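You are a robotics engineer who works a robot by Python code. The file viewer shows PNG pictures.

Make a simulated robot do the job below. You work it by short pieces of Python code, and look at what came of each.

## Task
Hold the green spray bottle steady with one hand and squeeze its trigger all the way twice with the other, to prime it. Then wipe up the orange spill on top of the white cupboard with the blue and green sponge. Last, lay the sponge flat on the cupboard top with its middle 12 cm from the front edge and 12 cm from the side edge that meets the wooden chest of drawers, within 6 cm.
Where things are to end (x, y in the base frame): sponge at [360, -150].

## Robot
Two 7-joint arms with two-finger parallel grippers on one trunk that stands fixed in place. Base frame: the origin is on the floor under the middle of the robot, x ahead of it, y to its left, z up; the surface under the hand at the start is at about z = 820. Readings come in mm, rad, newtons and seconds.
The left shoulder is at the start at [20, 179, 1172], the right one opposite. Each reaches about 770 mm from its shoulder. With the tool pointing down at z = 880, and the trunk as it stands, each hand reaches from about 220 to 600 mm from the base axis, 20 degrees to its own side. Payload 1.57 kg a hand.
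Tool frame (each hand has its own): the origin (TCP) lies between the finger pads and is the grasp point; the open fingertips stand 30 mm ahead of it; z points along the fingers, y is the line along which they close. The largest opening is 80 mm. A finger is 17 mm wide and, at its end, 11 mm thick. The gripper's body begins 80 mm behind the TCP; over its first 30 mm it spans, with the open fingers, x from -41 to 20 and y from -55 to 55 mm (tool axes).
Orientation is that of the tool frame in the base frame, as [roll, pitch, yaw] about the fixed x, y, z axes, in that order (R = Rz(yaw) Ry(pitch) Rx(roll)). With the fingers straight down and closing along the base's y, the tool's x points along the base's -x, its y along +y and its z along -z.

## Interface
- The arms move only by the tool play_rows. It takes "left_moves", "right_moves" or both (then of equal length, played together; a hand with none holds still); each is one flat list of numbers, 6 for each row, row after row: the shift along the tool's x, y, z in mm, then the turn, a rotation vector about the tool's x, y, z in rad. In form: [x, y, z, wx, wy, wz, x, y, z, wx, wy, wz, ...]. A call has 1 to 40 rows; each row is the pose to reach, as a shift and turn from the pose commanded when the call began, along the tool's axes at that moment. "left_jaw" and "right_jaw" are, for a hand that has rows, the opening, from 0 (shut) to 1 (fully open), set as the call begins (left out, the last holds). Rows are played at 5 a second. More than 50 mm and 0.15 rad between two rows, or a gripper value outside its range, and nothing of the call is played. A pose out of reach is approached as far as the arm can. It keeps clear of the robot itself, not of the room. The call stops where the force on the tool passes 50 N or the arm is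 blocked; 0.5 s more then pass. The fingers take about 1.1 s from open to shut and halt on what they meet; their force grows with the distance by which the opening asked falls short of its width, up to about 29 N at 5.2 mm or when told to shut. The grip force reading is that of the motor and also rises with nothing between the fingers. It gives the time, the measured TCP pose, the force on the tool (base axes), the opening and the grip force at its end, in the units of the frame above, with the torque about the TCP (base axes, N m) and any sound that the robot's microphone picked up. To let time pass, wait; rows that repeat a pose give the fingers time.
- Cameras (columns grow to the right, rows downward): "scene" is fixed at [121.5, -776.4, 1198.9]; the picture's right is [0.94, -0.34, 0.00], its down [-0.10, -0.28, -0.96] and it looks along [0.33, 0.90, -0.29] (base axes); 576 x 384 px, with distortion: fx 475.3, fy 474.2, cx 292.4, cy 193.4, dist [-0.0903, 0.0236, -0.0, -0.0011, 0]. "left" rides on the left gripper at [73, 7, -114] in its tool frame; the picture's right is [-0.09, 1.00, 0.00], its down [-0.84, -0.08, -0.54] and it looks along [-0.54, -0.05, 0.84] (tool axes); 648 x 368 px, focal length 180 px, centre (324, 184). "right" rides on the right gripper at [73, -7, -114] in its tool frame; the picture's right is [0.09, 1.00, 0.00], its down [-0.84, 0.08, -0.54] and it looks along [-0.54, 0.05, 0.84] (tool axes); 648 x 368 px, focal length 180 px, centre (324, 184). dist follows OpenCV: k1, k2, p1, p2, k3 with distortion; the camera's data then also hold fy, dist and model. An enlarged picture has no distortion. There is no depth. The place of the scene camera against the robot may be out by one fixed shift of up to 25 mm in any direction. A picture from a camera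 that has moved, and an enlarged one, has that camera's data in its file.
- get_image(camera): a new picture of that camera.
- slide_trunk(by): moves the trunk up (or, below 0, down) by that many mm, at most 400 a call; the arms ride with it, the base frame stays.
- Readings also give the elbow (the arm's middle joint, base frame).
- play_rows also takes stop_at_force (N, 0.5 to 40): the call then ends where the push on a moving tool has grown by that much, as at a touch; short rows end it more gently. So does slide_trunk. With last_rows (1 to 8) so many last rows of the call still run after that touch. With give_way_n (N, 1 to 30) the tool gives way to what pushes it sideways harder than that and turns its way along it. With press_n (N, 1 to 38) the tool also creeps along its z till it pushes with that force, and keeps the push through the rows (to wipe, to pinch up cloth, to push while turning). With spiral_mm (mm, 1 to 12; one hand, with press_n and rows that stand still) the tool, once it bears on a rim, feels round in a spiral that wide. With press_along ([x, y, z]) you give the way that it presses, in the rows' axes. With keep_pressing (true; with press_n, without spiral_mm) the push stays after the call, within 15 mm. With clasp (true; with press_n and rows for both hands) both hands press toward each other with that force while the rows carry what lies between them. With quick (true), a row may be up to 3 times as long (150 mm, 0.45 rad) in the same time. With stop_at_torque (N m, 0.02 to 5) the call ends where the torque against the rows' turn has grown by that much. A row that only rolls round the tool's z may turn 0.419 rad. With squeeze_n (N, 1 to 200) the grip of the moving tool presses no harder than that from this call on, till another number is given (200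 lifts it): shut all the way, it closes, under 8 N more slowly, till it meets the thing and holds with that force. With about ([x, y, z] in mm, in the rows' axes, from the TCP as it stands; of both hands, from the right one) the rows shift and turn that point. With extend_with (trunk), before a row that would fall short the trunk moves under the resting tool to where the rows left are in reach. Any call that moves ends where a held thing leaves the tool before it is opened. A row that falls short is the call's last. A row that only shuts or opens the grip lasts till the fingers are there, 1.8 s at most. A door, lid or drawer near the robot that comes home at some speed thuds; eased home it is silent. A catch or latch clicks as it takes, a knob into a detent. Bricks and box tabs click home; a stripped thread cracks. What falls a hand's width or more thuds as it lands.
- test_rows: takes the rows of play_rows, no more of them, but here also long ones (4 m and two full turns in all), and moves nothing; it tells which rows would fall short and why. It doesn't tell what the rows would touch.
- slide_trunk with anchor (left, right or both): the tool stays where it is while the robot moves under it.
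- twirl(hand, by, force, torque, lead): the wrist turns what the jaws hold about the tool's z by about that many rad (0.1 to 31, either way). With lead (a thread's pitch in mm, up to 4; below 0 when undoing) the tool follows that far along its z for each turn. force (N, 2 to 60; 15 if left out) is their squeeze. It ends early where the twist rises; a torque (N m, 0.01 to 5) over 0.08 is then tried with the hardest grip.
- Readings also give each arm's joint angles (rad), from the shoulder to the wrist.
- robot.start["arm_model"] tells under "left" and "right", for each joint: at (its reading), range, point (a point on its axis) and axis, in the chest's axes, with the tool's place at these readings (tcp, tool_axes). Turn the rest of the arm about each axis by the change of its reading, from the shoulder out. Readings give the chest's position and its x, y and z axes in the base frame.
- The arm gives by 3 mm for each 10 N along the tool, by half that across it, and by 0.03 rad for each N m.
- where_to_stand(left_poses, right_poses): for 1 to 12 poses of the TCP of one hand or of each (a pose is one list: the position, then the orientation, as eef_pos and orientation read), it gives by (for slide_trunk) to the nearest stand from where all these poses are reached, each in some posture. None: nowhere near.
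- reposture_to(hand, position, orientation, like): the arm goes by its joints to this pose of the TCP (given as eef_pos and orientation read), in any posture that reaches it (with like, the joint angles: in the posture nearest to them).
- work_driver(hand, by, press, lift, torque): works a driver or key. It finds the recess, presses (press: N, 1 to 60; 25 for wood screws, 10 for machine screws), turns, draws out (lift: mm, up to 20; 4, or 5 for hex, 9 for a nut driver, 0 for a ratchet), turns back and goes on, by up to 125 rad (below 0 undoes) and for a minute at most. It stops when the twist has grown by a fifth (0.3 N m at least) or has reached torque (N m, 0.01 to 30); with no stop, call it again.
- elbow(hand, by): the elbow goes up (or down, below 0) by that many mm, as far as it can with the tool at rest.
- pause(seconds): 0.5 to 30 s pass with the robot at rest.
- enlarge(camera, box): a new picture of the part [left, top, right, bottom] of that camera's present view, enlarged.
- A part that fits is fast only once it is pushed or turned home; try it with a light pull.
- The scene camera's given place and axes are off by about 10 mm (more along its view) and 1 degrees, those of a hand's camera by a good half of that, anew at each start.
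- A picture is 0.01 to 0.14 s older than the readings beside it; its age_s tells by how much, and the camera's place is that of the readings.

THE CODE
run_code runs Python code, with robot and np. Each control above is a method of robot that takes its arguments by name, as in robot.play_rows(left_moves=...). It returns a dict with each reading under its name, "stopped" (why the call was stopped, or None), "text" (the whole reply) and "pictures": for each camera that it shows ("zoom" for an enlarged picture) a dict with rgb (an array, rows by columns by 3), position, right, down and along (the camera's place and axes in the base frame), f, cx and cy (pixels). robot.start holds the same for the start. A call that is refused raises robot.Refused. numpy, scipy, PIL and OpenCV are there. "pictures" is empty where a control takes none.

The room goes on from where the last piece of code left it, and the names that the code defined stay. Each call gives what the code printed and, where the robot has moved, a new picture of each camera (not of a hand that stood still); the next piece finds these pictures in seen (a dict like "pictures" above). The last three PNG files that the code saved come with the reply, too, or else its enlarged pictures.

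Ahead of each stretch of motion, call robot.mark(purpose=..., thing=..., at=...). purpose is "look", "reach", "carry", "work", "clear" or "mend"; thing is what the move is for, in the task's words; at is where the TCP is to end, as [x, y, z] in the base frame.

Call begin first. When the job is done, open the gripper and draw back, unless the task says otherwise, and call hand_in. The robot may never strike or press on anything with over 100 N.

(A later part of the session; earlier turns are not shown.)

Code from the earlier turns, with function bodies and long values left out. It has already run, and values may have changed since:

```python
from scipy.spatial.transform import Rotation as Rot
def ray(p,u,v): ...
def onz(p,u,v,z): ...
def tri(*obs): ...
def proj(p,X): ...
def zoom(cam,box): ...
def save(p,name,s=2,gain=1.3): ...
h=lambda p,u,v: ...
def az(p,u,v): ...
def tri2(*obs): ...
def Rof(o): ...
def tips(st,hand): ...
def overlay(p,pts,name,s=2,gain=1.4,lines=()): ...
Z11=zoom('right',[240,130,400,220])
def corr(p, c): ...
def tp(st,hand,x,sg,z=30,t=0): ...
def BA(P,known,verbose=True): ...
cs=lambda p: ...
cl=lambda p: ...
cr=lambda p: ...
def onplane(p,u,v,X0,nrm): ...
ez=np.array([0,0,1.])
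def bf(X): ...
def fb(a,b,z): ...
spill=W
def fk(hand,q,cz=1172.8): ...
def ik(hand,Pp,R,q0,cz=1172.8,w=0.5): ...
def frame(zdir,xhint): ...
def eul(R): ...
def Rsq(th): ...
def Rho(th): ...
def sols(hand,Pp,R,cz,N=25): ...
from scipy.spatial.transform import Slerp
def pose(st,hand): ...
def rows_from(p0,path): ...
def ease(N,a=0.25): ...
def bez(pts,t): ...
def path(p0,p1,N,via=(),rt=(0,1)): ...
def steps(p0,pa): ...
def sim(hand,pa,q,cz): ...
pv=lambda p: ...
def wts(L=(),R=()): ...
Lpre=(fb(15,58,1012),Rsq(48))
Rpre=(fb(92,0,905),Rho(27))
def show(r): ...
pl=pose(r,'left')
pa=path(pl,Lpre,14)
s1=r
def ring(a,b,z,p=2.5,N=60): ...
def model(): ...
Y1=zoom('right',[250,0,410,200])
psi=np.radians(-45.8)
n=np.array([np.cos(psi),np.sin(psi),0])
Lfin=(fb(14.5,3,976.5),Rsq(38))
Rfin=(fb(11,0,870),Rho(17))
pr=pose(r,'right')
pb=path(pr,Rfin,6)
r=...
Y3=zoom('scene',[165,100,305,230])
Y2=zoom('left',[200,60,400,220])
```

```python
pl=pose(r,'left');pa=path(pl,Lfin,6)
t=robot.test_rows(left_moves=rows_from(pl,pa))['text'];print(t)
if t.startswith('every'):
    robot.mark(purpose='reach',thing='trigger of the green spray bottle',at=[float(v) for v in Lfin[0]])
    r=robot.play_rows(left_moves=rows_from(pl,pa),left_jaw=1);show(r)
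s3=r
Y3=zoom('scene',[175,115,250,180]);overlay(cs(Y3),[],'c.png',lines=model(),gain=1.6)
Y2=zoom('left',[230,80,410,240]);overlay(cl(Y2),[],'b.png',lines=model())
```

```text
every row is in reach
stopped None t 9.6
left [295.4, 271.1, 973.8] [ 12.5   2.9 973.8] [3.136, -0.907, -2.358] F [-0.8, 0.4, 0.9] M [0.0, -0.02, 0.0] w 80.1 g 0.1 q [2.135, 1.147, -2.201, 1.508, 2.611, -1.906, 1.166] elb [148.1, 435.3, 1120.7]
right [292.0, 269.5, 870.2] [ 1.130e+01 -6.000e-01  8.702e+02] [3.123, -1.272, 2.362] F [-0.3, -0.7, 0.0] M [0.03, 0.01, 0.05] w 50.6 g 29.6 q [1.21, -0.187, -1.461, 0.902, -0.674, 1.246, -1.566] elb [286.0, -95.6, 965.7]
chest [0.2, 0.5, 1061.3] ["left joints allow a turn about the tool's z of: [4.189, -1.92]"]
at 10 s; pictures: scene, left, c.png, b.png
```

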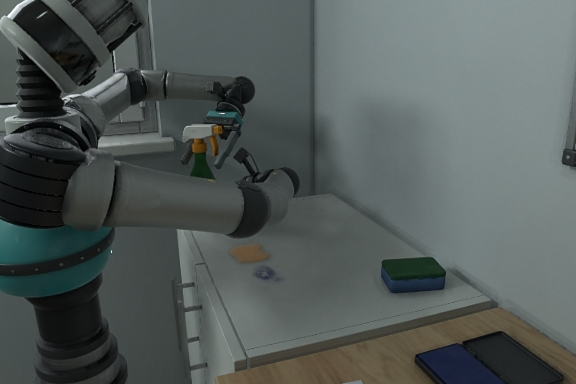

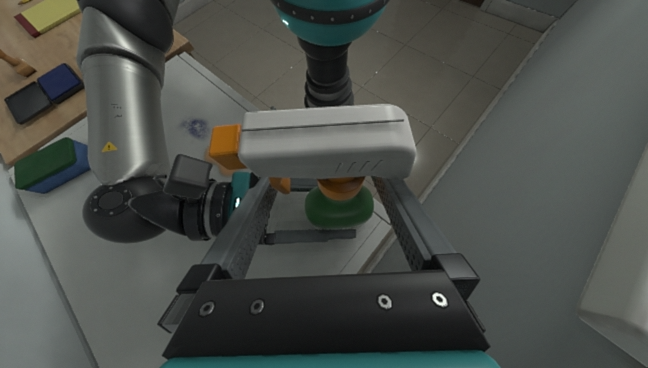

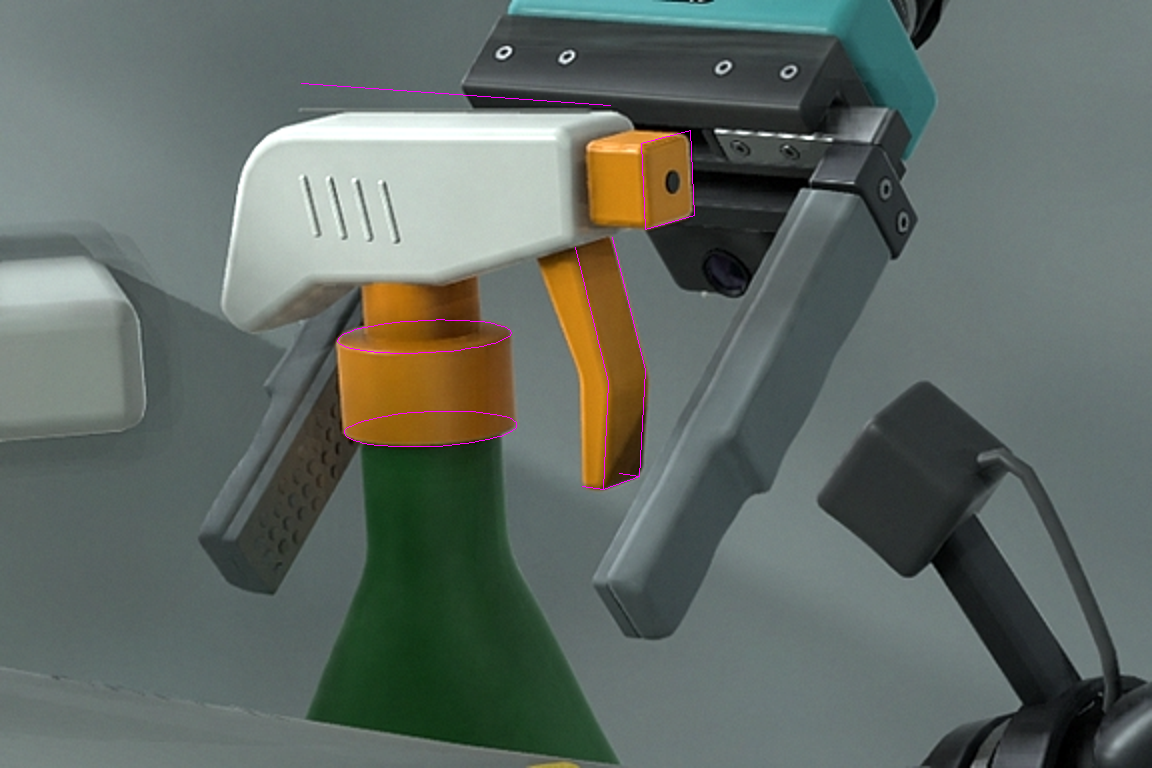

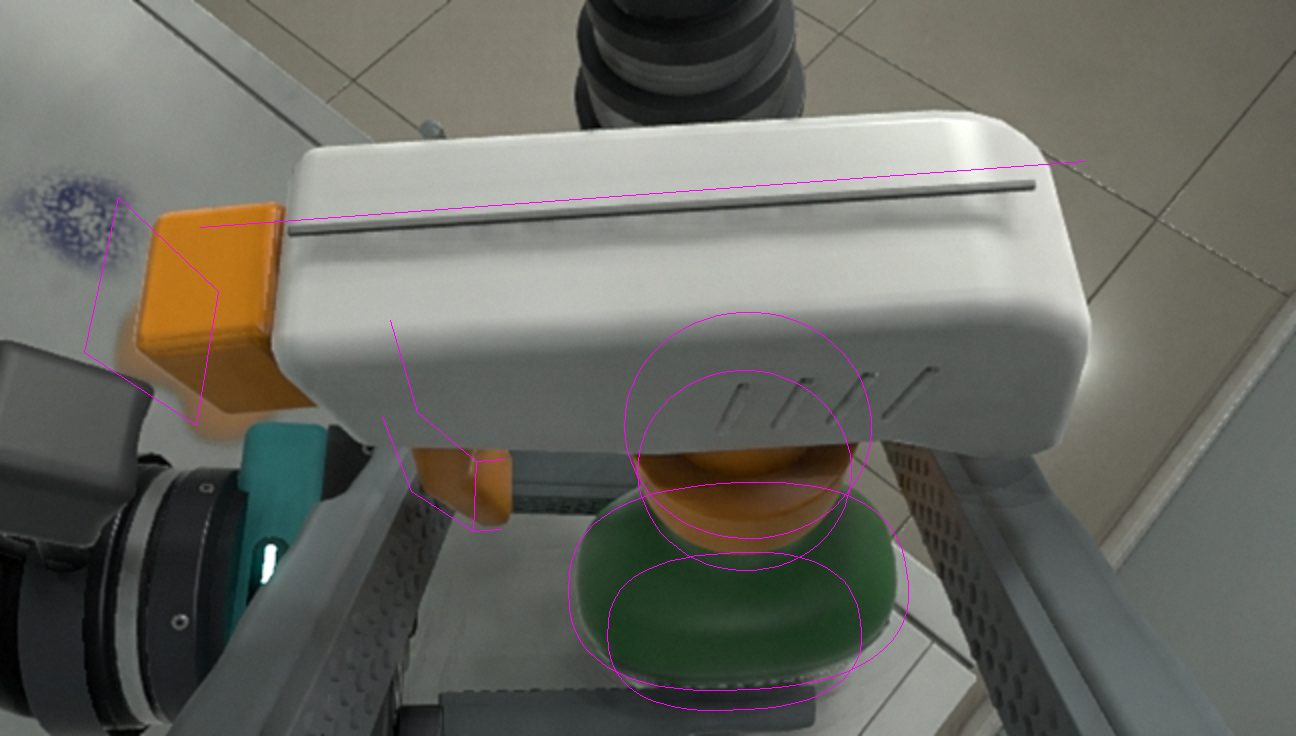

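```python
pl=pose(r,'left')
pa=[(pl[0]+a*n+b*ez,pl[1]) for a,b in ((-2.5,3),(-5.5,3),(-5.5,3),(-5.5,3),(-5.5,3))]
robot.mark(purpose='work',thing='trigger of the green spray bottle',at=[float(v) for v in pa[-1][0]])
r=robot.play_rows(left_moves=rows_from(pl,pa),left_jaw=0);show(r)
s4=r
Y3=zoom('scene',[175,115,250,180]);overlay(cs(Y3),[],'c.png',lines=model(),gain=1.6);Ysq1=Y3
Y2=zoom('left',[230,80,410,240]);overlay(cl(Y2),[],'b.png',lines=model())
```

```text
stopped None t 11.1
left [291.6, 275.2, 977.9] [  6.9   3.1 977.9] [3.123, -0.911, -2.352] F [-2.5, 1.1, -0.1] M [0.13, 0.26, 0.02] w 50.8 g 28.7 q [2.142, 1.155, -2.197, 1.508, 2.611, -1.93, 1.176] elb [145.6, 435.5, 1121.2]
right [292.0, 268.4, 870.7] [ 12.   -1.4 870.7] [3.127, -1.277, 2.359] F [2.5, -0.8, 3.2] M [0.06, 0.07, -0.02] w 50.6 g 28.8 q [1.21, -0.187, -1.459, 0.901, -0.67, 1.248, -1.566] elb [286.0, -95.6, 965.7]
chest [0.1, 0.6, 1061.3] ["left joints allow a turn about the tool's z of: [4.189, -1.92]", 'heard: click']
at 11 s; pictures: scene, left, c.png, b.png
```

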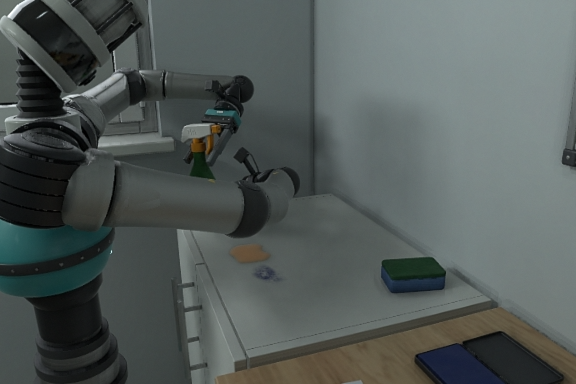

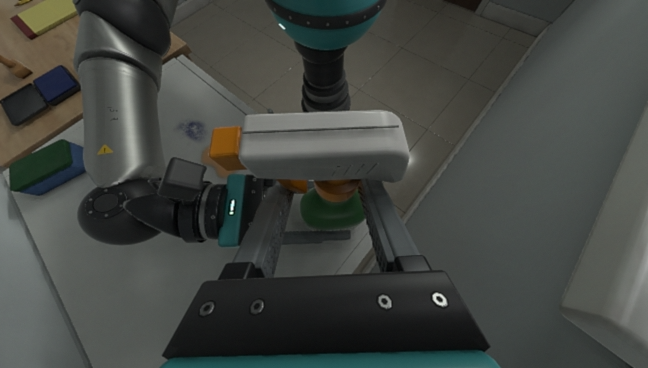

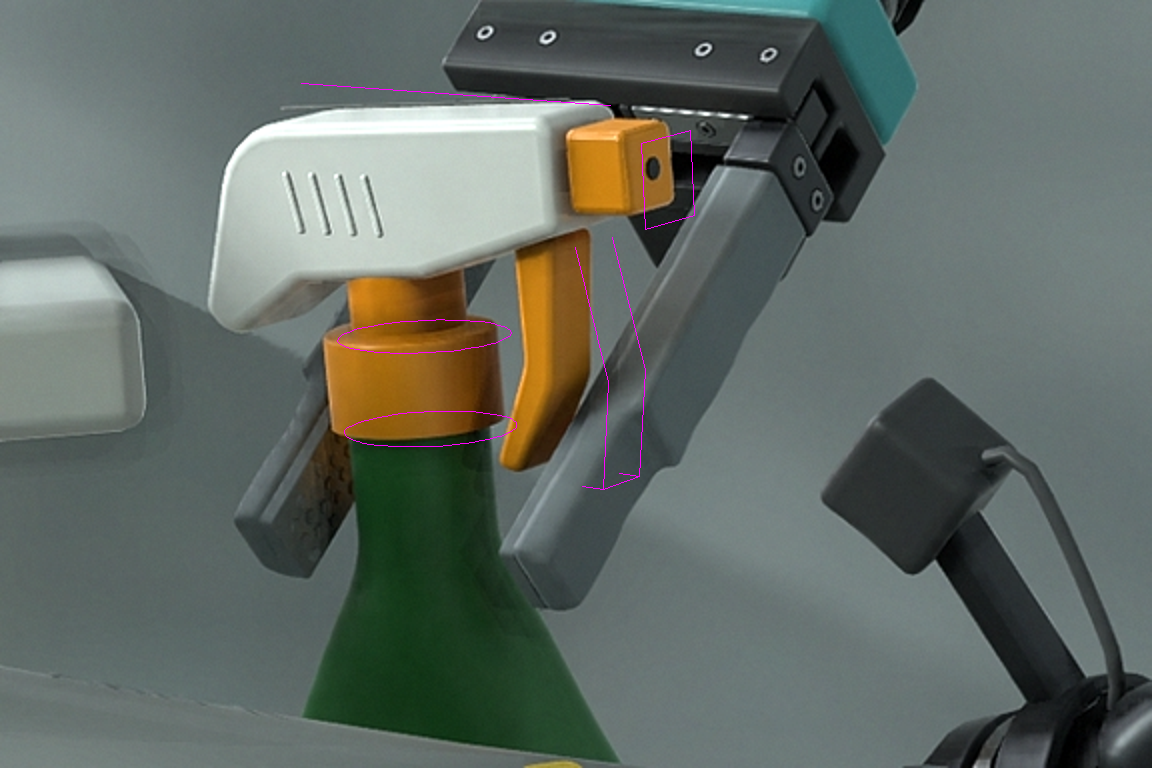

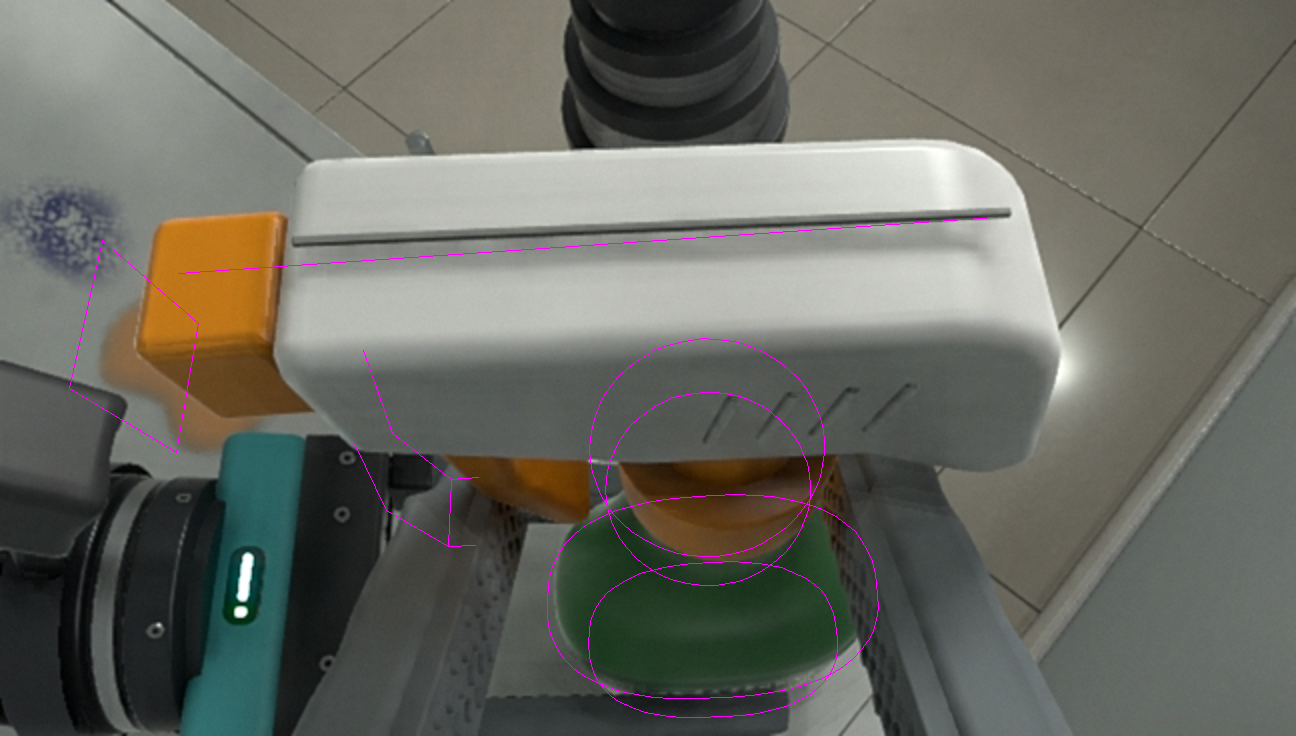

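```python
pl=pose(r,'left')
pa=[(pl[0]+a*n+b*ez,pl[1]) for a,b in ((6.5,0),(6.5,-1),(6.5,-1.5))]
robot.mark(purpose='work',thing='trigger of the green spray bottle',at=[float(v) for v in pa[-1][0]])
r=robot.play_rows(left_moves=rows_from(pl,pa),left_jaw=1);show(r)
s5=r
Y3=zoom('scene',[175,115,250,180]);overlay(cs(Y3),[],'c.png',lines=model(),gain=1.6)
```

```text
stopped None t 11.9
left [296.5, 269.1, 978.8] [ 14.7   2.3 978.8] [3.134, -0.907, -2.361] F [-0.7, -0.1, 0.2] M [0.03, -0.02, 0.0] w 79.5 g 0.0 q [2.133, 1.138, -2.19, 1.501, 2.618, -1.916, 1.175] elb [149.7, 433.9, 1123.4]
right [292.1, 269.9, 870.3] [ 1.100e+01 -3.000e-01  8.703e+02] [3.123, -1.281, 2.361] F [-0.2, 0.6, 2.4] M [0.16, 0.17, -0.01] w 50.6 g 29.0 q [1.206, -0.187, -1.457, 0.901, -0.67, 1.248, -1.569] elb [283.6, -97.6, 963.8]
chest [-0.0, 0.4, 1061.3] ["left joints allow a turn about the tool's z of: [4.189, -1.92]"]
at 12 s; pictures: scene, left, c.png
```

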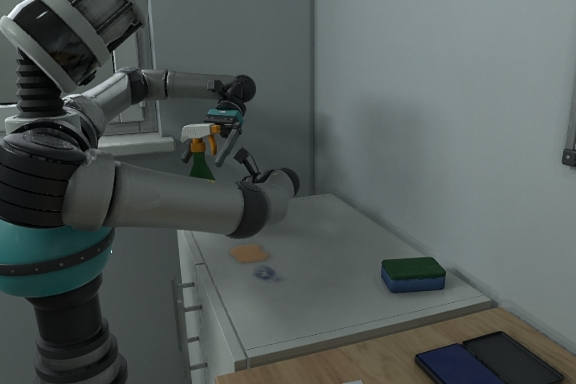

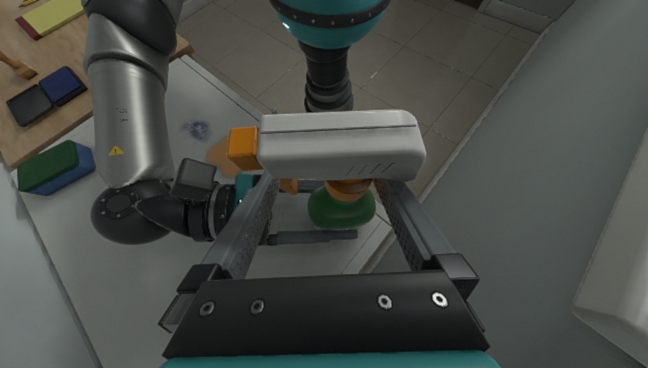

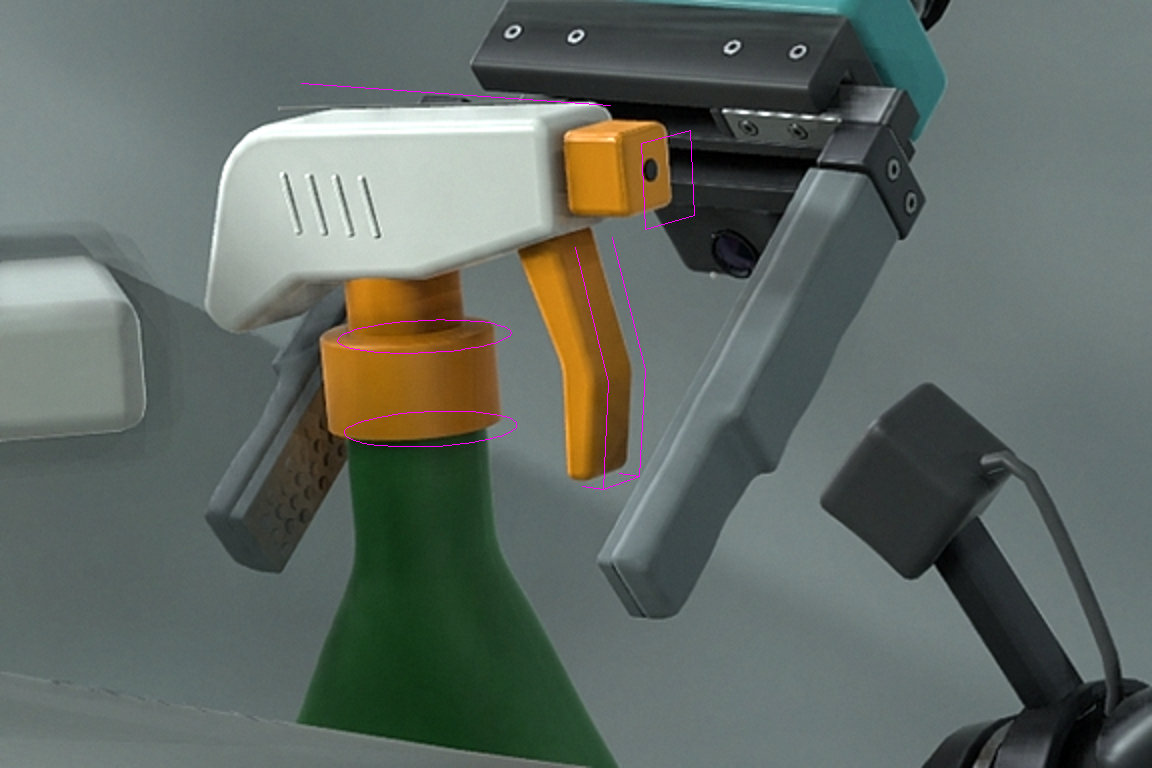

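```python
pl=pose(r,'left')
pa=[(pl[0]+a*n+b*ez,pl[1]) for a,b in ((-2.5,-2),(-5,-2),(-5,-2),(-5,-2),(-5,-2))]
robot.mark(purpose='work',thing='trigger of the green spray bottle',at=[float(v) for v in pa[-1][0]])
r=robot.play_rows(left_moves=rows_from(pl,pa),left_jaw=0);show(r)
s6=r
Y3=zoom('scene',[175,115,250,180]);overlay(cs(Y3),[],'c.png',lines=model(),gain=1.6);Ysq2=Y3
```

```text
stopped None t 13.2
left [292.7, 274.8, 975.6] [  7.9   3.6 975.6] [3.118, -0.91, -2.351] F [-2.1, 2.2, -0.4] M [0.19, 0.26, 0.04] w 49.4 g 28.5 q [2.129, 1.152, -2.192, 1.51, 2.606, -1.923, 1.175] elb [146.2, 434.4, 1120.9]
right [292.6, 269.1, 869.8] [ 1.200e+01 -5.000e-01  8.698e+02] [3.121, -1.276, 2.363] F [1.5, -2.1, 1.8] M [0.13, 0.08, -0.02] w 50.6 g 28.5 q [1.21, -0.183, -1.459, 0.902, -0.672, 1.248, -1.567] elb [284.5, -100.9, 965.0]
chest [0.1, 0.5, 1061.3] ["left joints allow a turn about the tool's z of: [4.189, -1.92]", 'heard: click']
at 13 s; pictures: scene, left, c.png
```

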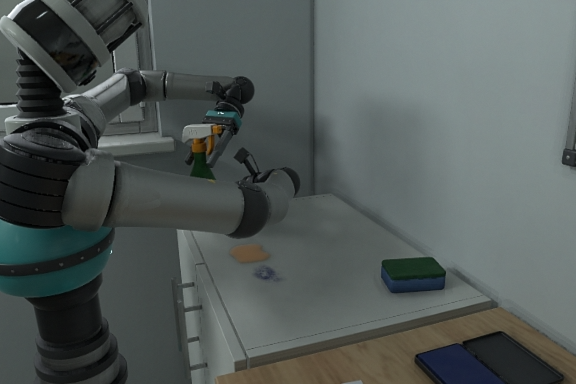

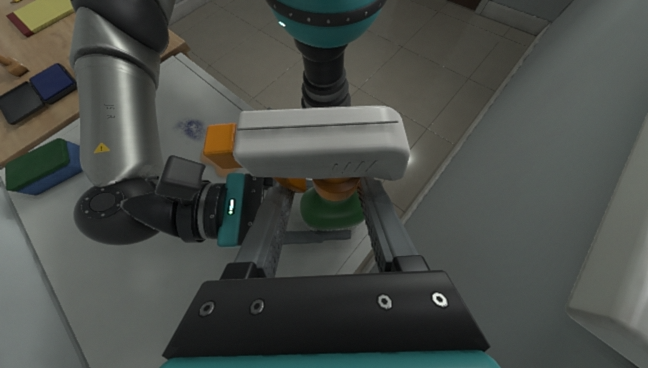

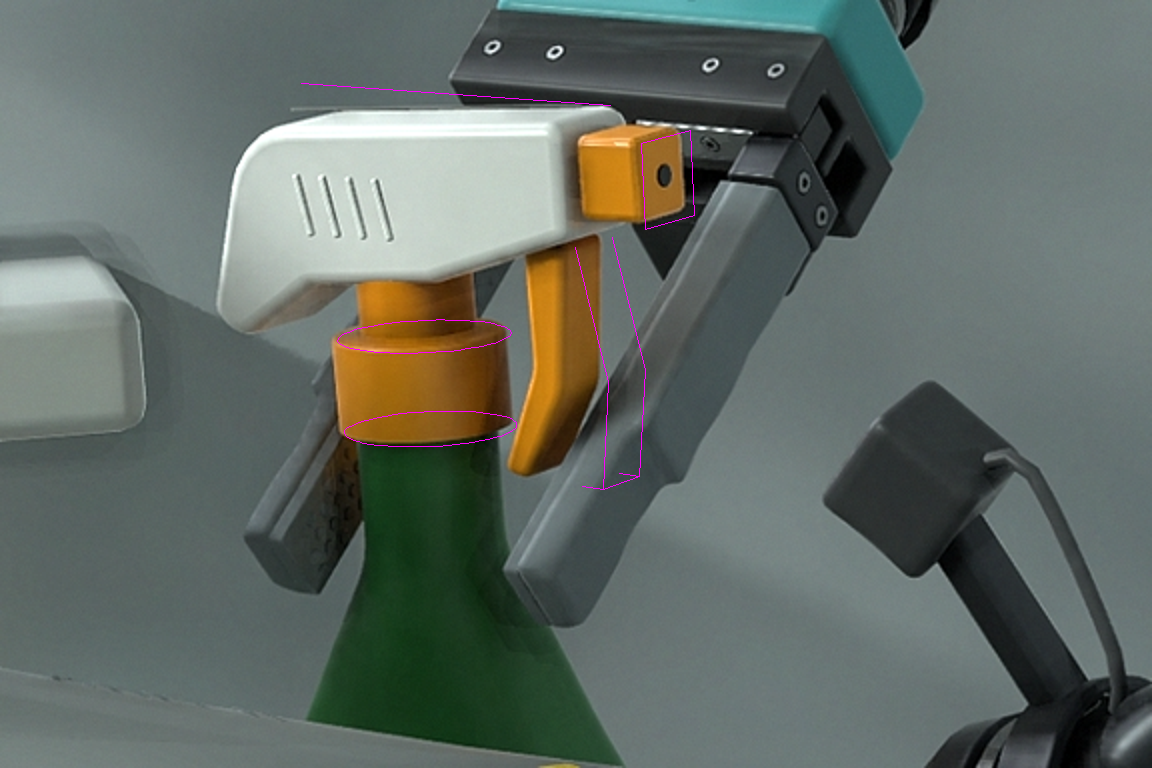

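```python
pl=pose(r,'left')
p1=(fb(14,3.6,976),pl[1]);p2=(fb(14.5,7,978),pl[1])
Lout=(fb(55,88,1022),Rsq(55))
pa=[p1,p2]+path(p2,Lout,7,via=[fb(14.5,50,1008),fb(14.5,80,1018)]);print(steps(pl,pa),[bf(p[0]) for p in pa])
t=robot.test_rows(left_moves=rows_from(pl,pa))['text'];print(t)
if t.startswith('every'):
    robot.mark(purpose='clear',thing='trigger of the green spray bottle',at=[float(v) for v in Lout[0]])
    r=robot.play_rows(left_moves=rows_from(pl,pa),left_jaw=1);show(r)
def box(c,yaw,L,W,z,rad=6):
    u=np.array([np.cos(yaw),np.sin(yaw),0]);v=np.array([-u[1],u[0],0]);out=[]
    for k,(a,b) in enumerate(((1,1),(-1,1),(-1,-1),(1,-1))):
        for t in np.linspace(0,np.pi/2,5)+k*np.pi/2:
            out.append(np.array([c[0],c[1],z])+u*(a*(L/2-rad)+rad*np.cos(t))+v*(b*(W/2-rad)+rad*np.sin(t)))
    return out+out[:1]
SP=np.array([559,-171.]);SY=np.radians(-14.3)
ls=[box(SP,SY,94,64,850),box(SP,SY,94,64,821)]
overlay(cr(Z11),[],'a.png',lines=ls);overlay(cs(zoom('scene',[360,240,470,310])),[],'b.png',lines=ls,gain=1.6)
```

```text
(np.float64(22.2), 0.052) [array([ 14. ,   3.6, 976. ]), array([ 14.5,   7. , 978. ]), array([ 14.5,  16.6, 984.5]), array([ 15.1,  35.5, 996.3]), array([  17.4,   53. , 1005.9]), array([  22.7,   67.5, 1013. ]), array([  32.4,   78.7, 1017.9]), array([  46.5,   85.8, 1021. ]), array([  55.,   88., 1022.])]
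every row is in reach
stopped None t 15.4
left [386.7, 298.7, 1022.5] [  56.3   87.6 1022.5] [-3.133, -0.607, -2.373] F [-0.3, -0.5, -0.2] M [0.04, -0.02, -0.02] w 80.2 g 0.1 q [2.183, 0.84, -2.224, 1.047, 2.498, -1.998, 0.983] elb [206.8, 381.1, 1168.7]
right [291.4, 270.3, 869.9] [ 1.030e+01 -5.000e-01  8.699e+02] [3.124, -1.279, 2.359] F [0.7, -0.8, 1.2] M [0.1, 0.13, 0.02] w 50.6 g 28.7 q [1.208, -0.185, -1.459, 0.902, -0.67, 1.248, -1.567] elb [281.3, -97.8, 961.6]
chest [0.1, 0.4, 1060.9] ["left joints allow a turn about the tool's z of: [4.014, -2.094]"]
at 15 s; pictures: scene, left, a.png, b.png
```

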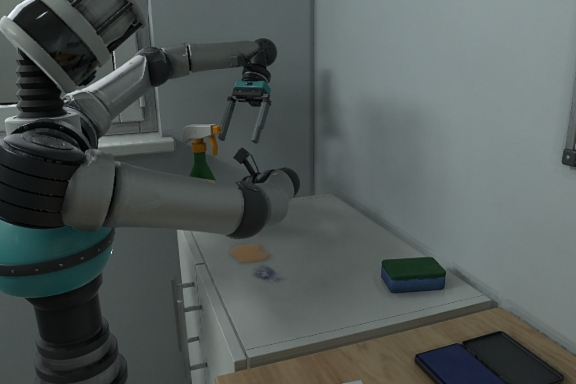

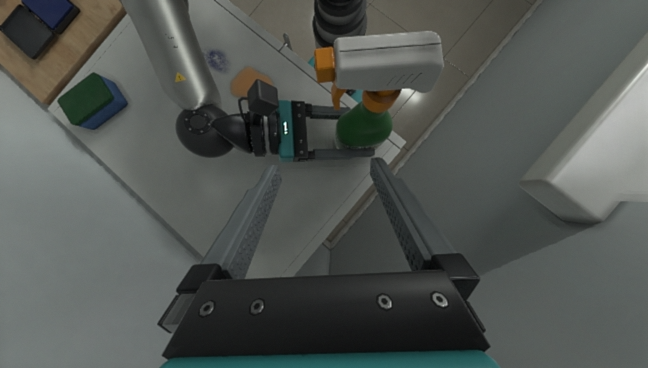

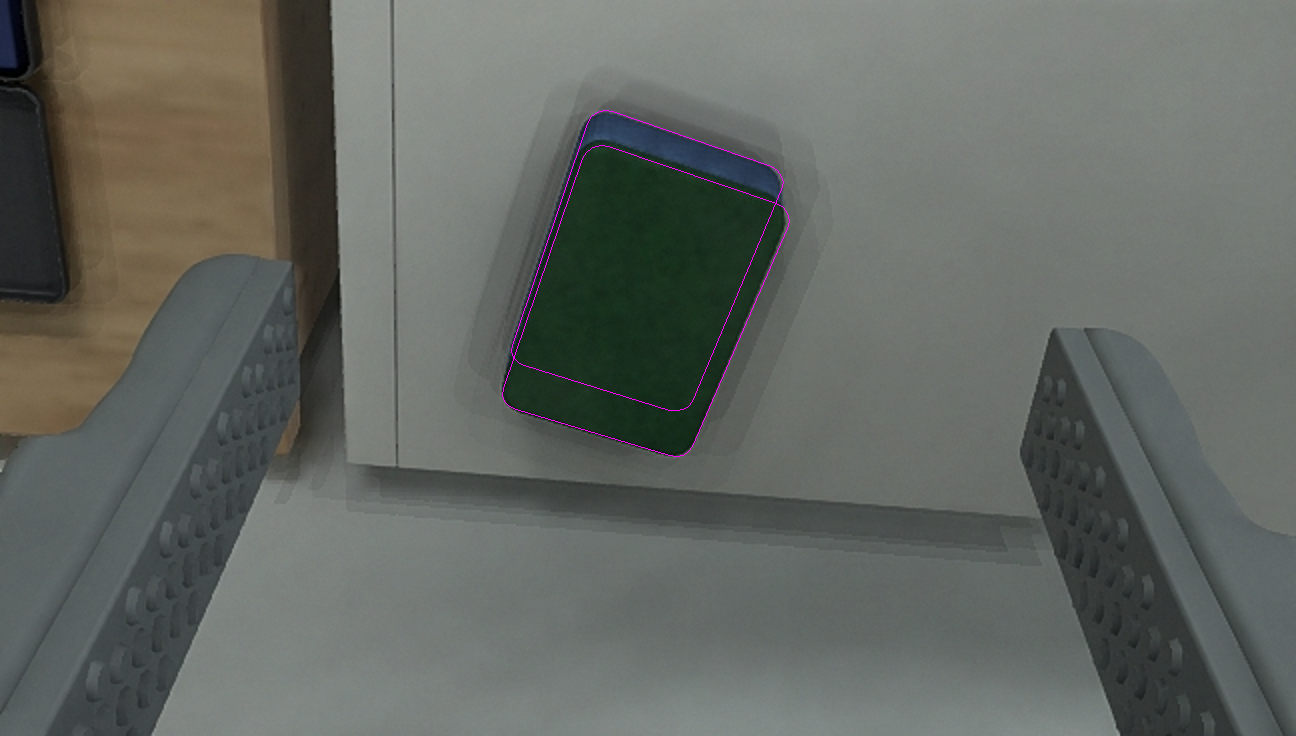

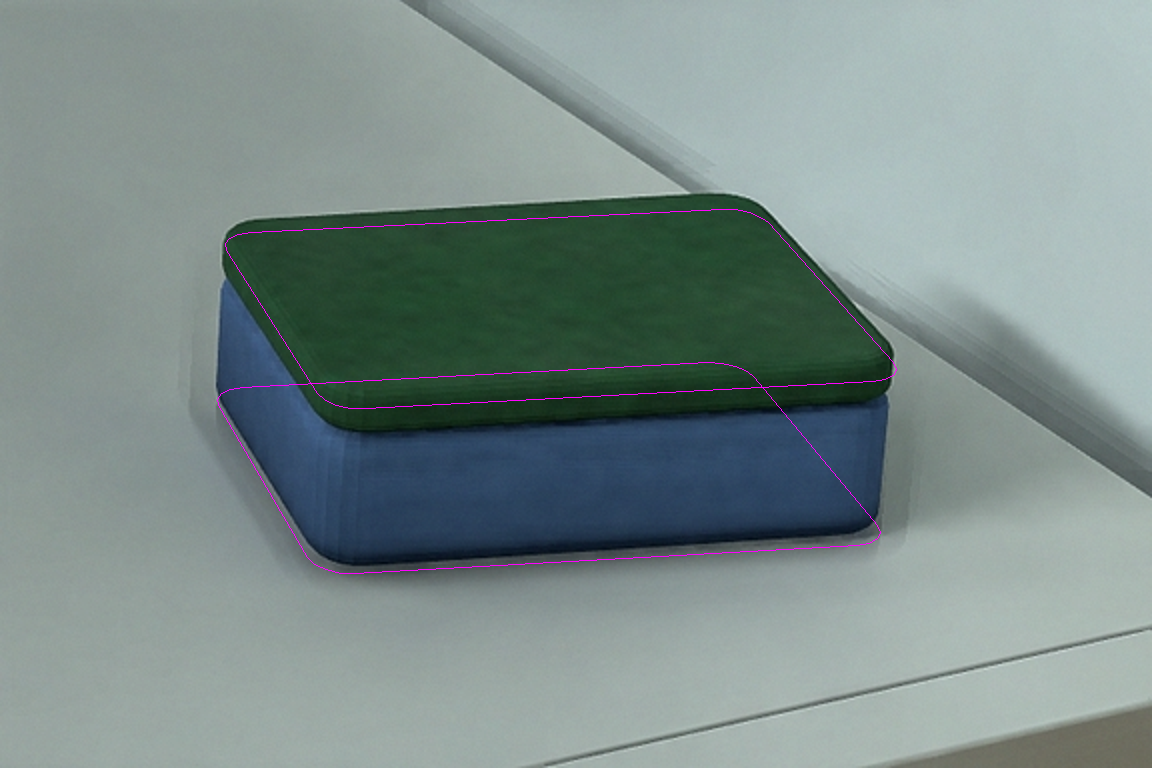

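```python
def Rdown(yaw): return frame(-ez,np.array([-np.cos(yaw),-np.sin(yaw),0]))
SP=np.array([558.5,-171.])
pr=pose(r,'right')
Sab=(np.array([SP[0]-2,SP[1],905.]),Rdown(SY))
pa=[pr,(pr[0]+3*n+1*ez,pr[1])]
a=(fb(30,-0.5,877),Rho(19));b=(fb(62,-0.5,890),Rho(23.5));c=(fb(98,-4,904),Rho(29.5))
pa+=[a,b,c]
# onward, decelerating at the end
N=13;tt=np.cumsum([1,1,1,1,1,1,1,1,1,0.95,0.8,0.55,0.25]);tt=tt/tt[-1]
sl=Slerp([0,1],Rot.from_matrix([c[1],Sab[1]]))
pa+=[(bez([c[0],np.array([430,105,935.]),np.array([535,-120,945.]),Sab[0]],t),sl(t).as_matrix()) for t in tt]
print(steps(pr,pa))
q=sim('right',pa[2::2]+[pa[-1],(Sab[0]-42*ez,Sab[1])],np.array(r['right_joint angles']),1061)
t=robot.test_rows(right_moves=rows_from(pr,pa+[(Sab[0]-42*ez,Sab[1])]))['text'];print(t)
```

```text
(np.float64(45.0), 0.105)
right [305. 256. 877.] 0.0 [ 1.25 -0.15 -1.46  0.91 -0.67  1.27 -1.54] elbow [ 290. -107.  974.] wrist [444. 114. 945.]
right [350. 205. 904.] 0.0 [ 1.41 -0.06 -1.48  0.93 -0.71  1.38 -1.48] elbow [ 306. -135. 1017.] wrist [ 477.   74. 1007.]
right [393. 143. 918.] 0.0 [ 1.53 -0.02 -1.51  0.82 -0.77  1.58 -1.61] elbow [ 311. -146. 1050.] wrist [ 512.   34. 1052.]
right [438.  69. 927.] 0.0 [ 1.62  0.03 -1.56  0.69 -0.86  1.74 -1.81] elbow [ 312. -160. 1076.] wrist [ 541.  -17. 1089.]
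right [480. -10. 931.] 0.0 [ 1.69  0.06 -1.64  0.54 -0.98  1.85 -2.09] elbow [ 311. -170. 1093.] wrist [ 562.  -72. 1114.]
right [516. -83. 929.] 0.0 [ 1.72  0.11 -1.72  0.44 -1.11  1.84 -2.36] elbow [ 310. -182. 1101.] wrist [ 572. -122. 1127.]
right [ 543. -141.  919.] 0.0 [ 1.74  0.23 -1.78  0.57 -1.22  1.72 -2.48] elbow [ 307. -217. 1106.] wrist [ 569. -157. 1127.]
right [ 555. -167.  908.] 0.0 [ 1.76  0.33 -1.81  0.75 -1.3   1.6  -2.49] elbow [ 301. -248. 1107.] wrist [ 559. -170. 1117.]
right [ 556. -171.  905.] 0.0 [ 1.76  0.35 -1.82  0.78 -1.32  1.57 -2.48] elbow [ 299. -253. 1108.] wrist [ 556. -171. 1115.]
right [ 556. -171.  863.] 0.0 [ 1.69  0.36 -1.83  0.81 -1.34  1.49 -2.46] elbow [ 301. -257. 1088.] wrist [ 556. -171. 1073.]
every row is in reach
at 15 s; pictures: scene
```

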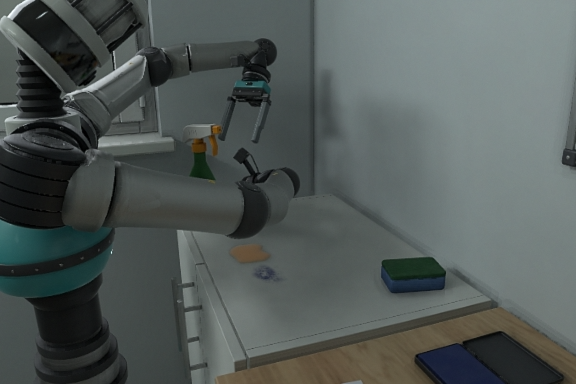

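```python
pr=pose(r,'right')
pa=[pr,(pr[0]+3*n+1*ez,pr[1]),(fb(28,-0.5,876),Rho(19)),(fb(58,-0.5,888),Rho(23)),(fb(88,-2,900),Rho(28))]
robot.mark(purpose='clear',thing='green spray bottle',at=[float(v) for v in pa[-1][0]])
r=robot.play_rows(right_moves=rows_from(pr,pa),right_jaw=1);show(r)
if r['stopped'] is None:
    pr=pose(r,'right')
    pa=path(pr,Sab,14,via=[np.array([415,115,930.]),np.array([520,-120,940.])]);print(steps(pr,pa))
    robot.mark(purpose='reach',thing='blue and green sponge',at=[float(SP[0]),float(SP[1]),863.])
    r=robot.play_rows(right_moves=rows_from(pr,pa),right_jaw=1);show(r)
ls=[box(SP,SY,94,63,852),box(SP,SY,94,63,821)]
overlay(cr(zoom('right',[230,60,420,220])),[],'a.png',lines=ls,gain=1.6)
overlay(cs(zoom('scene',[150,110,330,300])),[],'b.png',lines=model()+[list(spill[::4])],gain=1.6)
```

```text
stopped None t 17.4
left [386.3, 299.0, 1022.3] [  55.8   87.6 1022.3] [-3.13, -0.61, -2.374] F [0.7, -0.1, 0.9] M [-0.02, -0.05, 0.01] w 80.2 g 0.0 q [2.183, 0.843, -2.224, 1.049, 2.498, -1.997, 0.984] elb [203.5, 383.8, 1168.0]
right [345.6, 211.2, 902.2] [ 90.4  -2.8 902.2] [-3.131, -1.078, 2.327] F [0.3, 0.0, 0.4] M [-0.01, 0.02, 0.03] w 79.5 g 0.1 q [1.389, -0.068, -1.47, 0.934, -0.716, 1.363, -1.471] elb [303.9, -133.1, 1011.3]
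chest [0.1, 0.5, 1060.9] ["right joints allow a turn about the tool's z of: [5.061, -1.571]"]
(np.float64(45.8), 0.105)
stopped None t 20.7
left [386.3, 298.9, 1022.3] [  55.9   87.5 1022.3] [-3.13, -0.61, -2.374] F [-0.3, 0.0, -0.2] M [0.01, -0.01, 0.02] w 80.2 g 0.1 q [2.182, 0.843, -2.224, 1.052, 2.496, -1.995, 0.983] elb [201.6, 381.4, 1169.9]
right [555.2, -168.9, 902.6] [ 509.  -117.6  902.6] [3.139, 0.0, 2.894] F [0.1, -0.5, 0.3] M [0.03, 0.03, 0.01] w 79.5 g 0.1 q [1.738, 0.358, -1.765, 0.796, -1.363, 1.585, -2.47] elb [298.8, -254.9, 1104.2]
chest [0.0, -0.7, 1062.2] ["right joints allow a turn about the tool's z of: [5.585, -0.524]"]
at 21 s; pictures: scene, right, a.png, b.png
```

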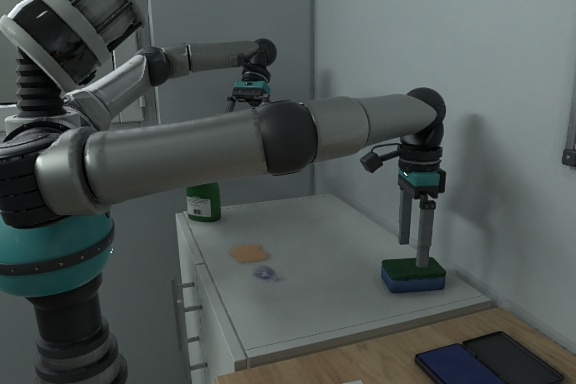

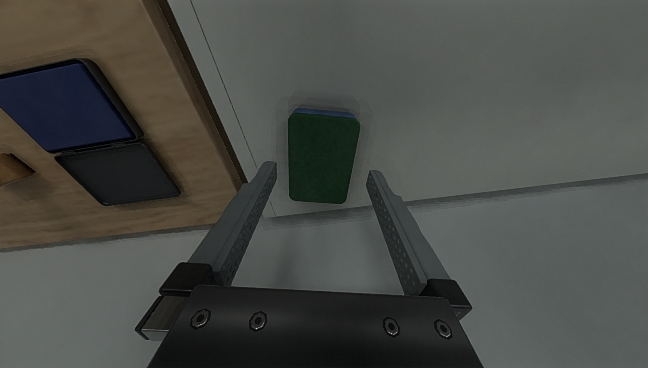

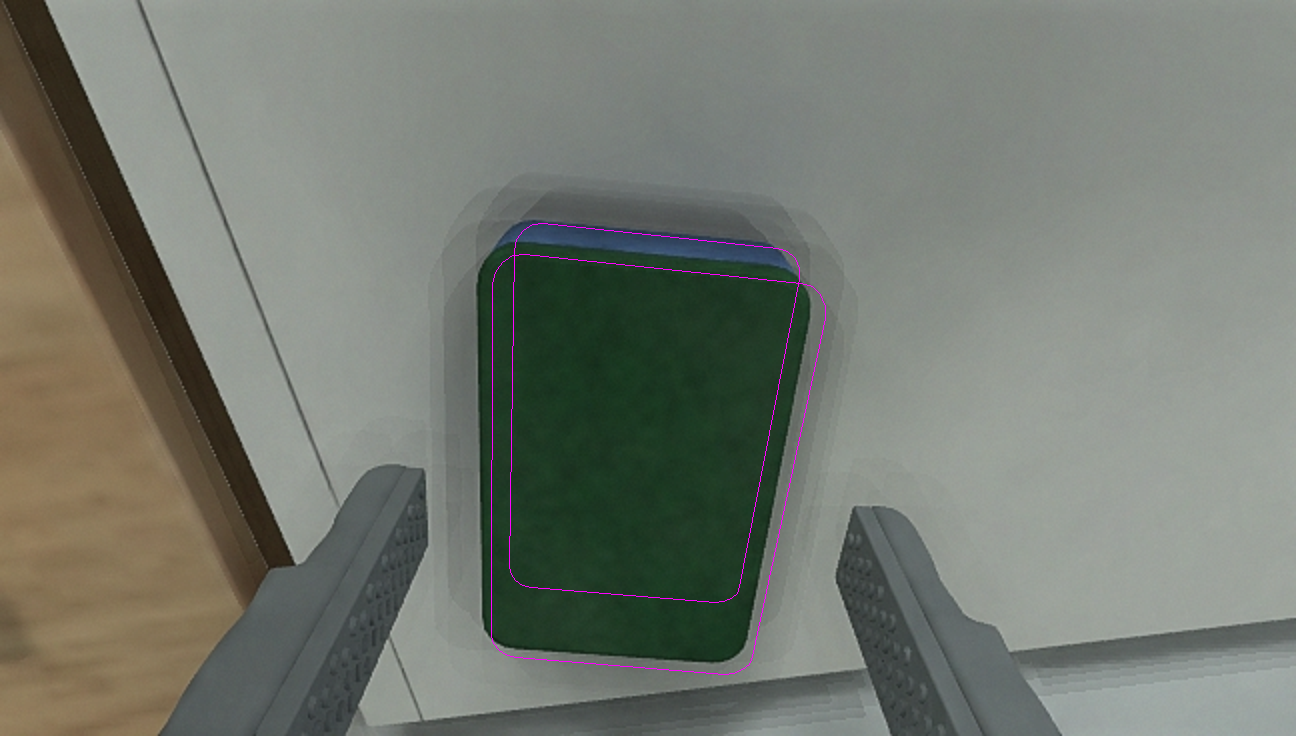

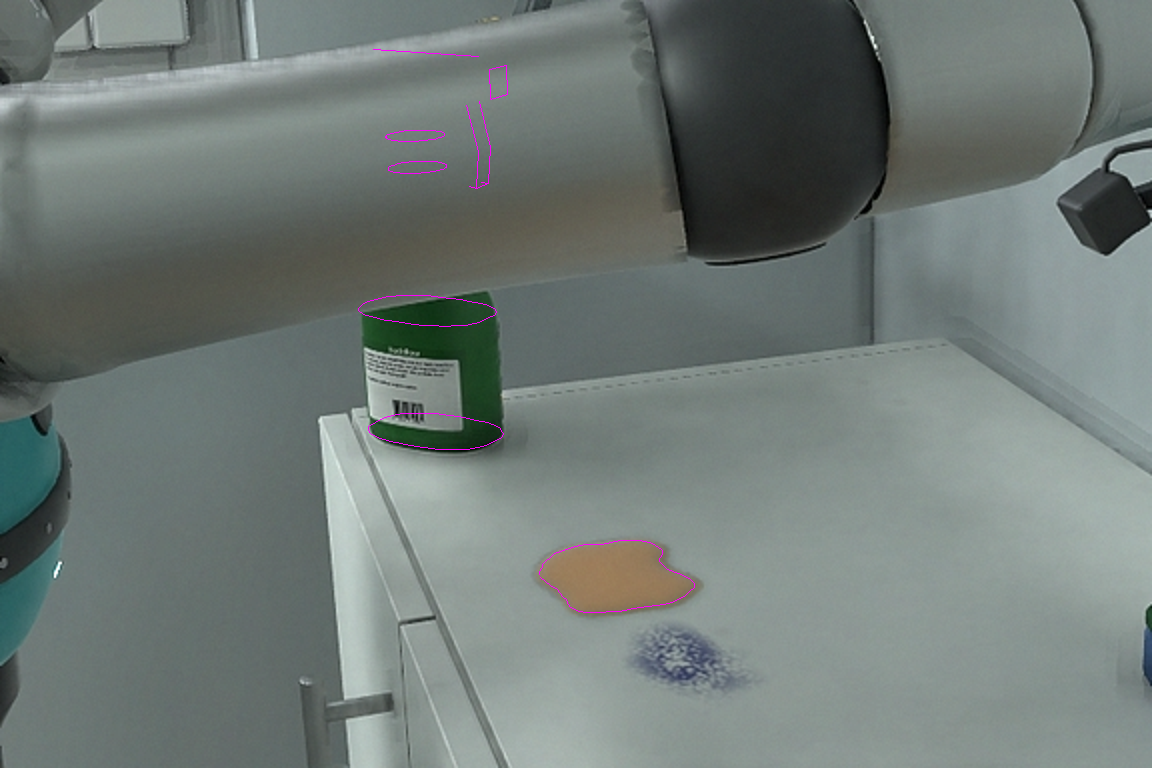

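```python
SP=np.array([555.7,-172.6])
pr=pose(r,'right');G=(np.array([SP[0],SP[1],863.]),Rdown(SY))
pa=path(pr,G,3)
robot.mark(purpose='reach',thing='blue and green sponge',at=[float(v) for v in G[0]])
r=robot.play_rows(right_moves=rows_from(pr,pa),right_jaw=1);show(r)
if r['stopped'] is None and abs(r['right_contact_force'][2])<3:
    r=robot.play_rows(right_moves=[0]*6,right_jaw=0,squeeze_n=16);show(r)
overlay(cs(zoom('scene',[360,230,470,310])),tips(r,'right'),'b.png',gain=1.6)
```

```text
stopped None t 21.8
left [386.3, 299.0, 1022.3] [  55.8   87.6 1022.3] [-3.13, -0.61, -2.374] F [-0.2, 0.0, 0.1] M [-0.01, 0.02, 0.01] w 80.2 g 0.1 q [2.182, 0.843, -2.224, 1.052, 2.496, -1.995, 0.983] elb [201.6, 381.4, 1169.9]
right [557.4, -172.1, 863.1] [ 512.9 -118.2  863.1] [3.141, -0.001, 2.894] F [0.8, -0.3, -0.5] M [0.0, -0.04, -0.02] w 79.5 g 0.1 q [1.667, 0.363, -1.775, 0.798, -1.386, 1.513, -2.471] elb [302.8, -261.3, 1082.6]
chest [0.0, -0.6, 1062.2] ["right joints allow a turn about the tool's z of: [5.585, -0.524]"]
stopped None t 24.8
left [385.6, 298.2, 1023.0] [  55.9   86.5 1023. ] [-3.13, -0.61, -2.374] F [0.1, 0.8, 0.2] M [-0.01, 0.02, -0.01] w 80.2 g 0.0 q [2.182, 0.843, -2.224, 1.052, 2.496, -1.995, 0.983] elb [201.6, 381.4, 1169.9]
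right [557.6, -173.1, 864.8] [ 513.7 -118.8  864.8] [3.139, 0.002, 2.894] F [0.8, -1.0, 3.7] M [0.0, -0.01, 0.0] w 31.6 g 10.2 q [1.67, 0.368, -1.773, 0.812, -1.388, 1.511, -2.468] elb [300.9, -257.8, 1085.7]
chest [-0.2, -0.6, 1062.2] ["right joints allow a turn about the tool's z of: [5.585, -0.524]"]
at 25 s; pictures: scene, right, b.png
```

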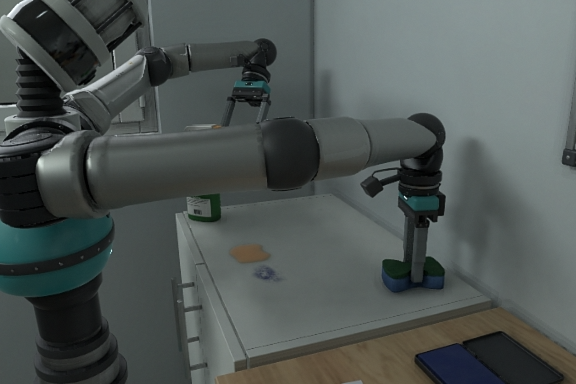

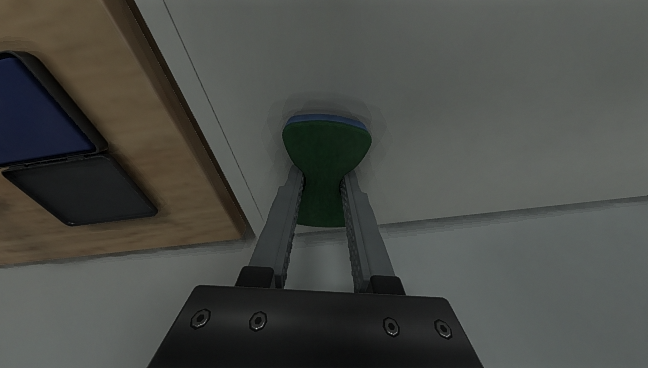

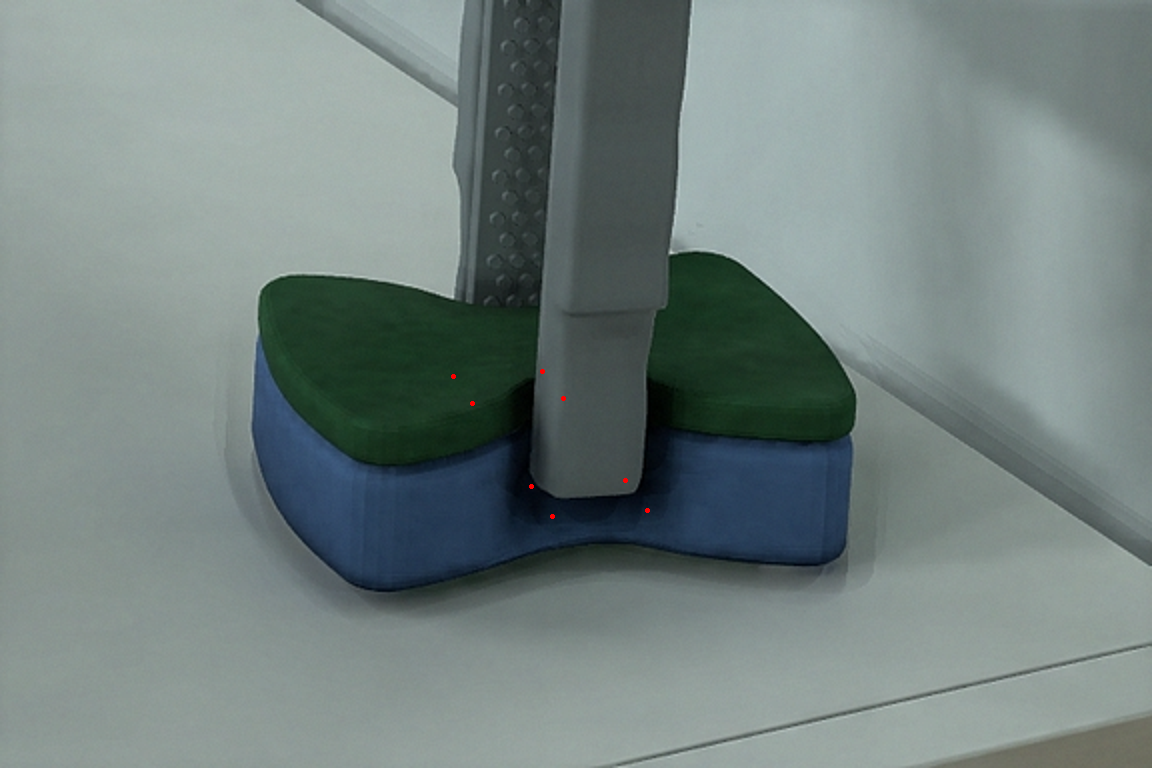

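```python
pr=pose(r,'right');W0=(np.array([332.,15,869]),Rdown(0))
pa=path(pr,W0,12,via=[pr[0]+np.array([-5,3,60]),np.array([350,0,915.])]);print(steps(pr,pa),[p[0].round() for p in pa])
t=robot.test_rows(right_moves=rows_from(pr,pa+[(np.array([332.,y,860]),W0[1]) for y in (15,60,100,130)]+[(np.array([360.,-150,865]),W0[1])]))['text'];print(t)
if t.startswith('every'):
    robot.mark(purpose='carry',thing='blue and green sponge',at=[float(v) for v in W0[0]])
    r=robot.play_rows(right_moves=rows_from(pr,pa),right_jaw=0.45);show(r)
overlay(cs(zoom('scene',[200,200,320,300])),[],'b.png',gain=1.6,lines=[list(spill[::4])])
```

```text
(np.float64(42.4), 0.025) [array([ 557., -172.,  870.]), array([ 551., -168.,  881.]), array([ 535., -155.,  892.]), array([ 511., -135.,  901.]), array([ 482., -110.,  905.]), array([450., -83., 907.]), array([417., -56., 905.]), array([387., -31., 899.]), array([361.,  -9., 891.]), array([342.,   6., 881.]), array([334.,  13., 873.]), array([332.,  15., 869.])]
every row is in reach
stopped None t 27.7
left [385.7, 298.0, 1023.0] [  56.1   86.4 1023. ] [-3.13, -0.61, -2.374] F [-0.7, 0.3, 0.1] M [-0.01, 0.0, 0.0] w 80.2 g 0.0 q [2.182, 0.843, -2.224, 1.052, 2.496, -1.995, 0.983] elb [201.6, 381.4, 1169.9]
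right [332.9, 13.1, 866.6] [ 223.6 -150.1  866.6] [-3.141, 0.003, 3.14] F [0.5, 0.6, 1.9] M [0.07, -0.02, -0.01] w 37.7 g 7.7 q [1.808, 0.34, -1.777, 1.922, -1.401, 1.375, -1.599] elb [296.2, -246.9, 1119.9]
chest [-0.1, -0.9, 1062.1] ["right joints allow a turn about the tool's z of: [5.236, -1.396]"]
at 28 s; pictures: scene, right, b.png
```

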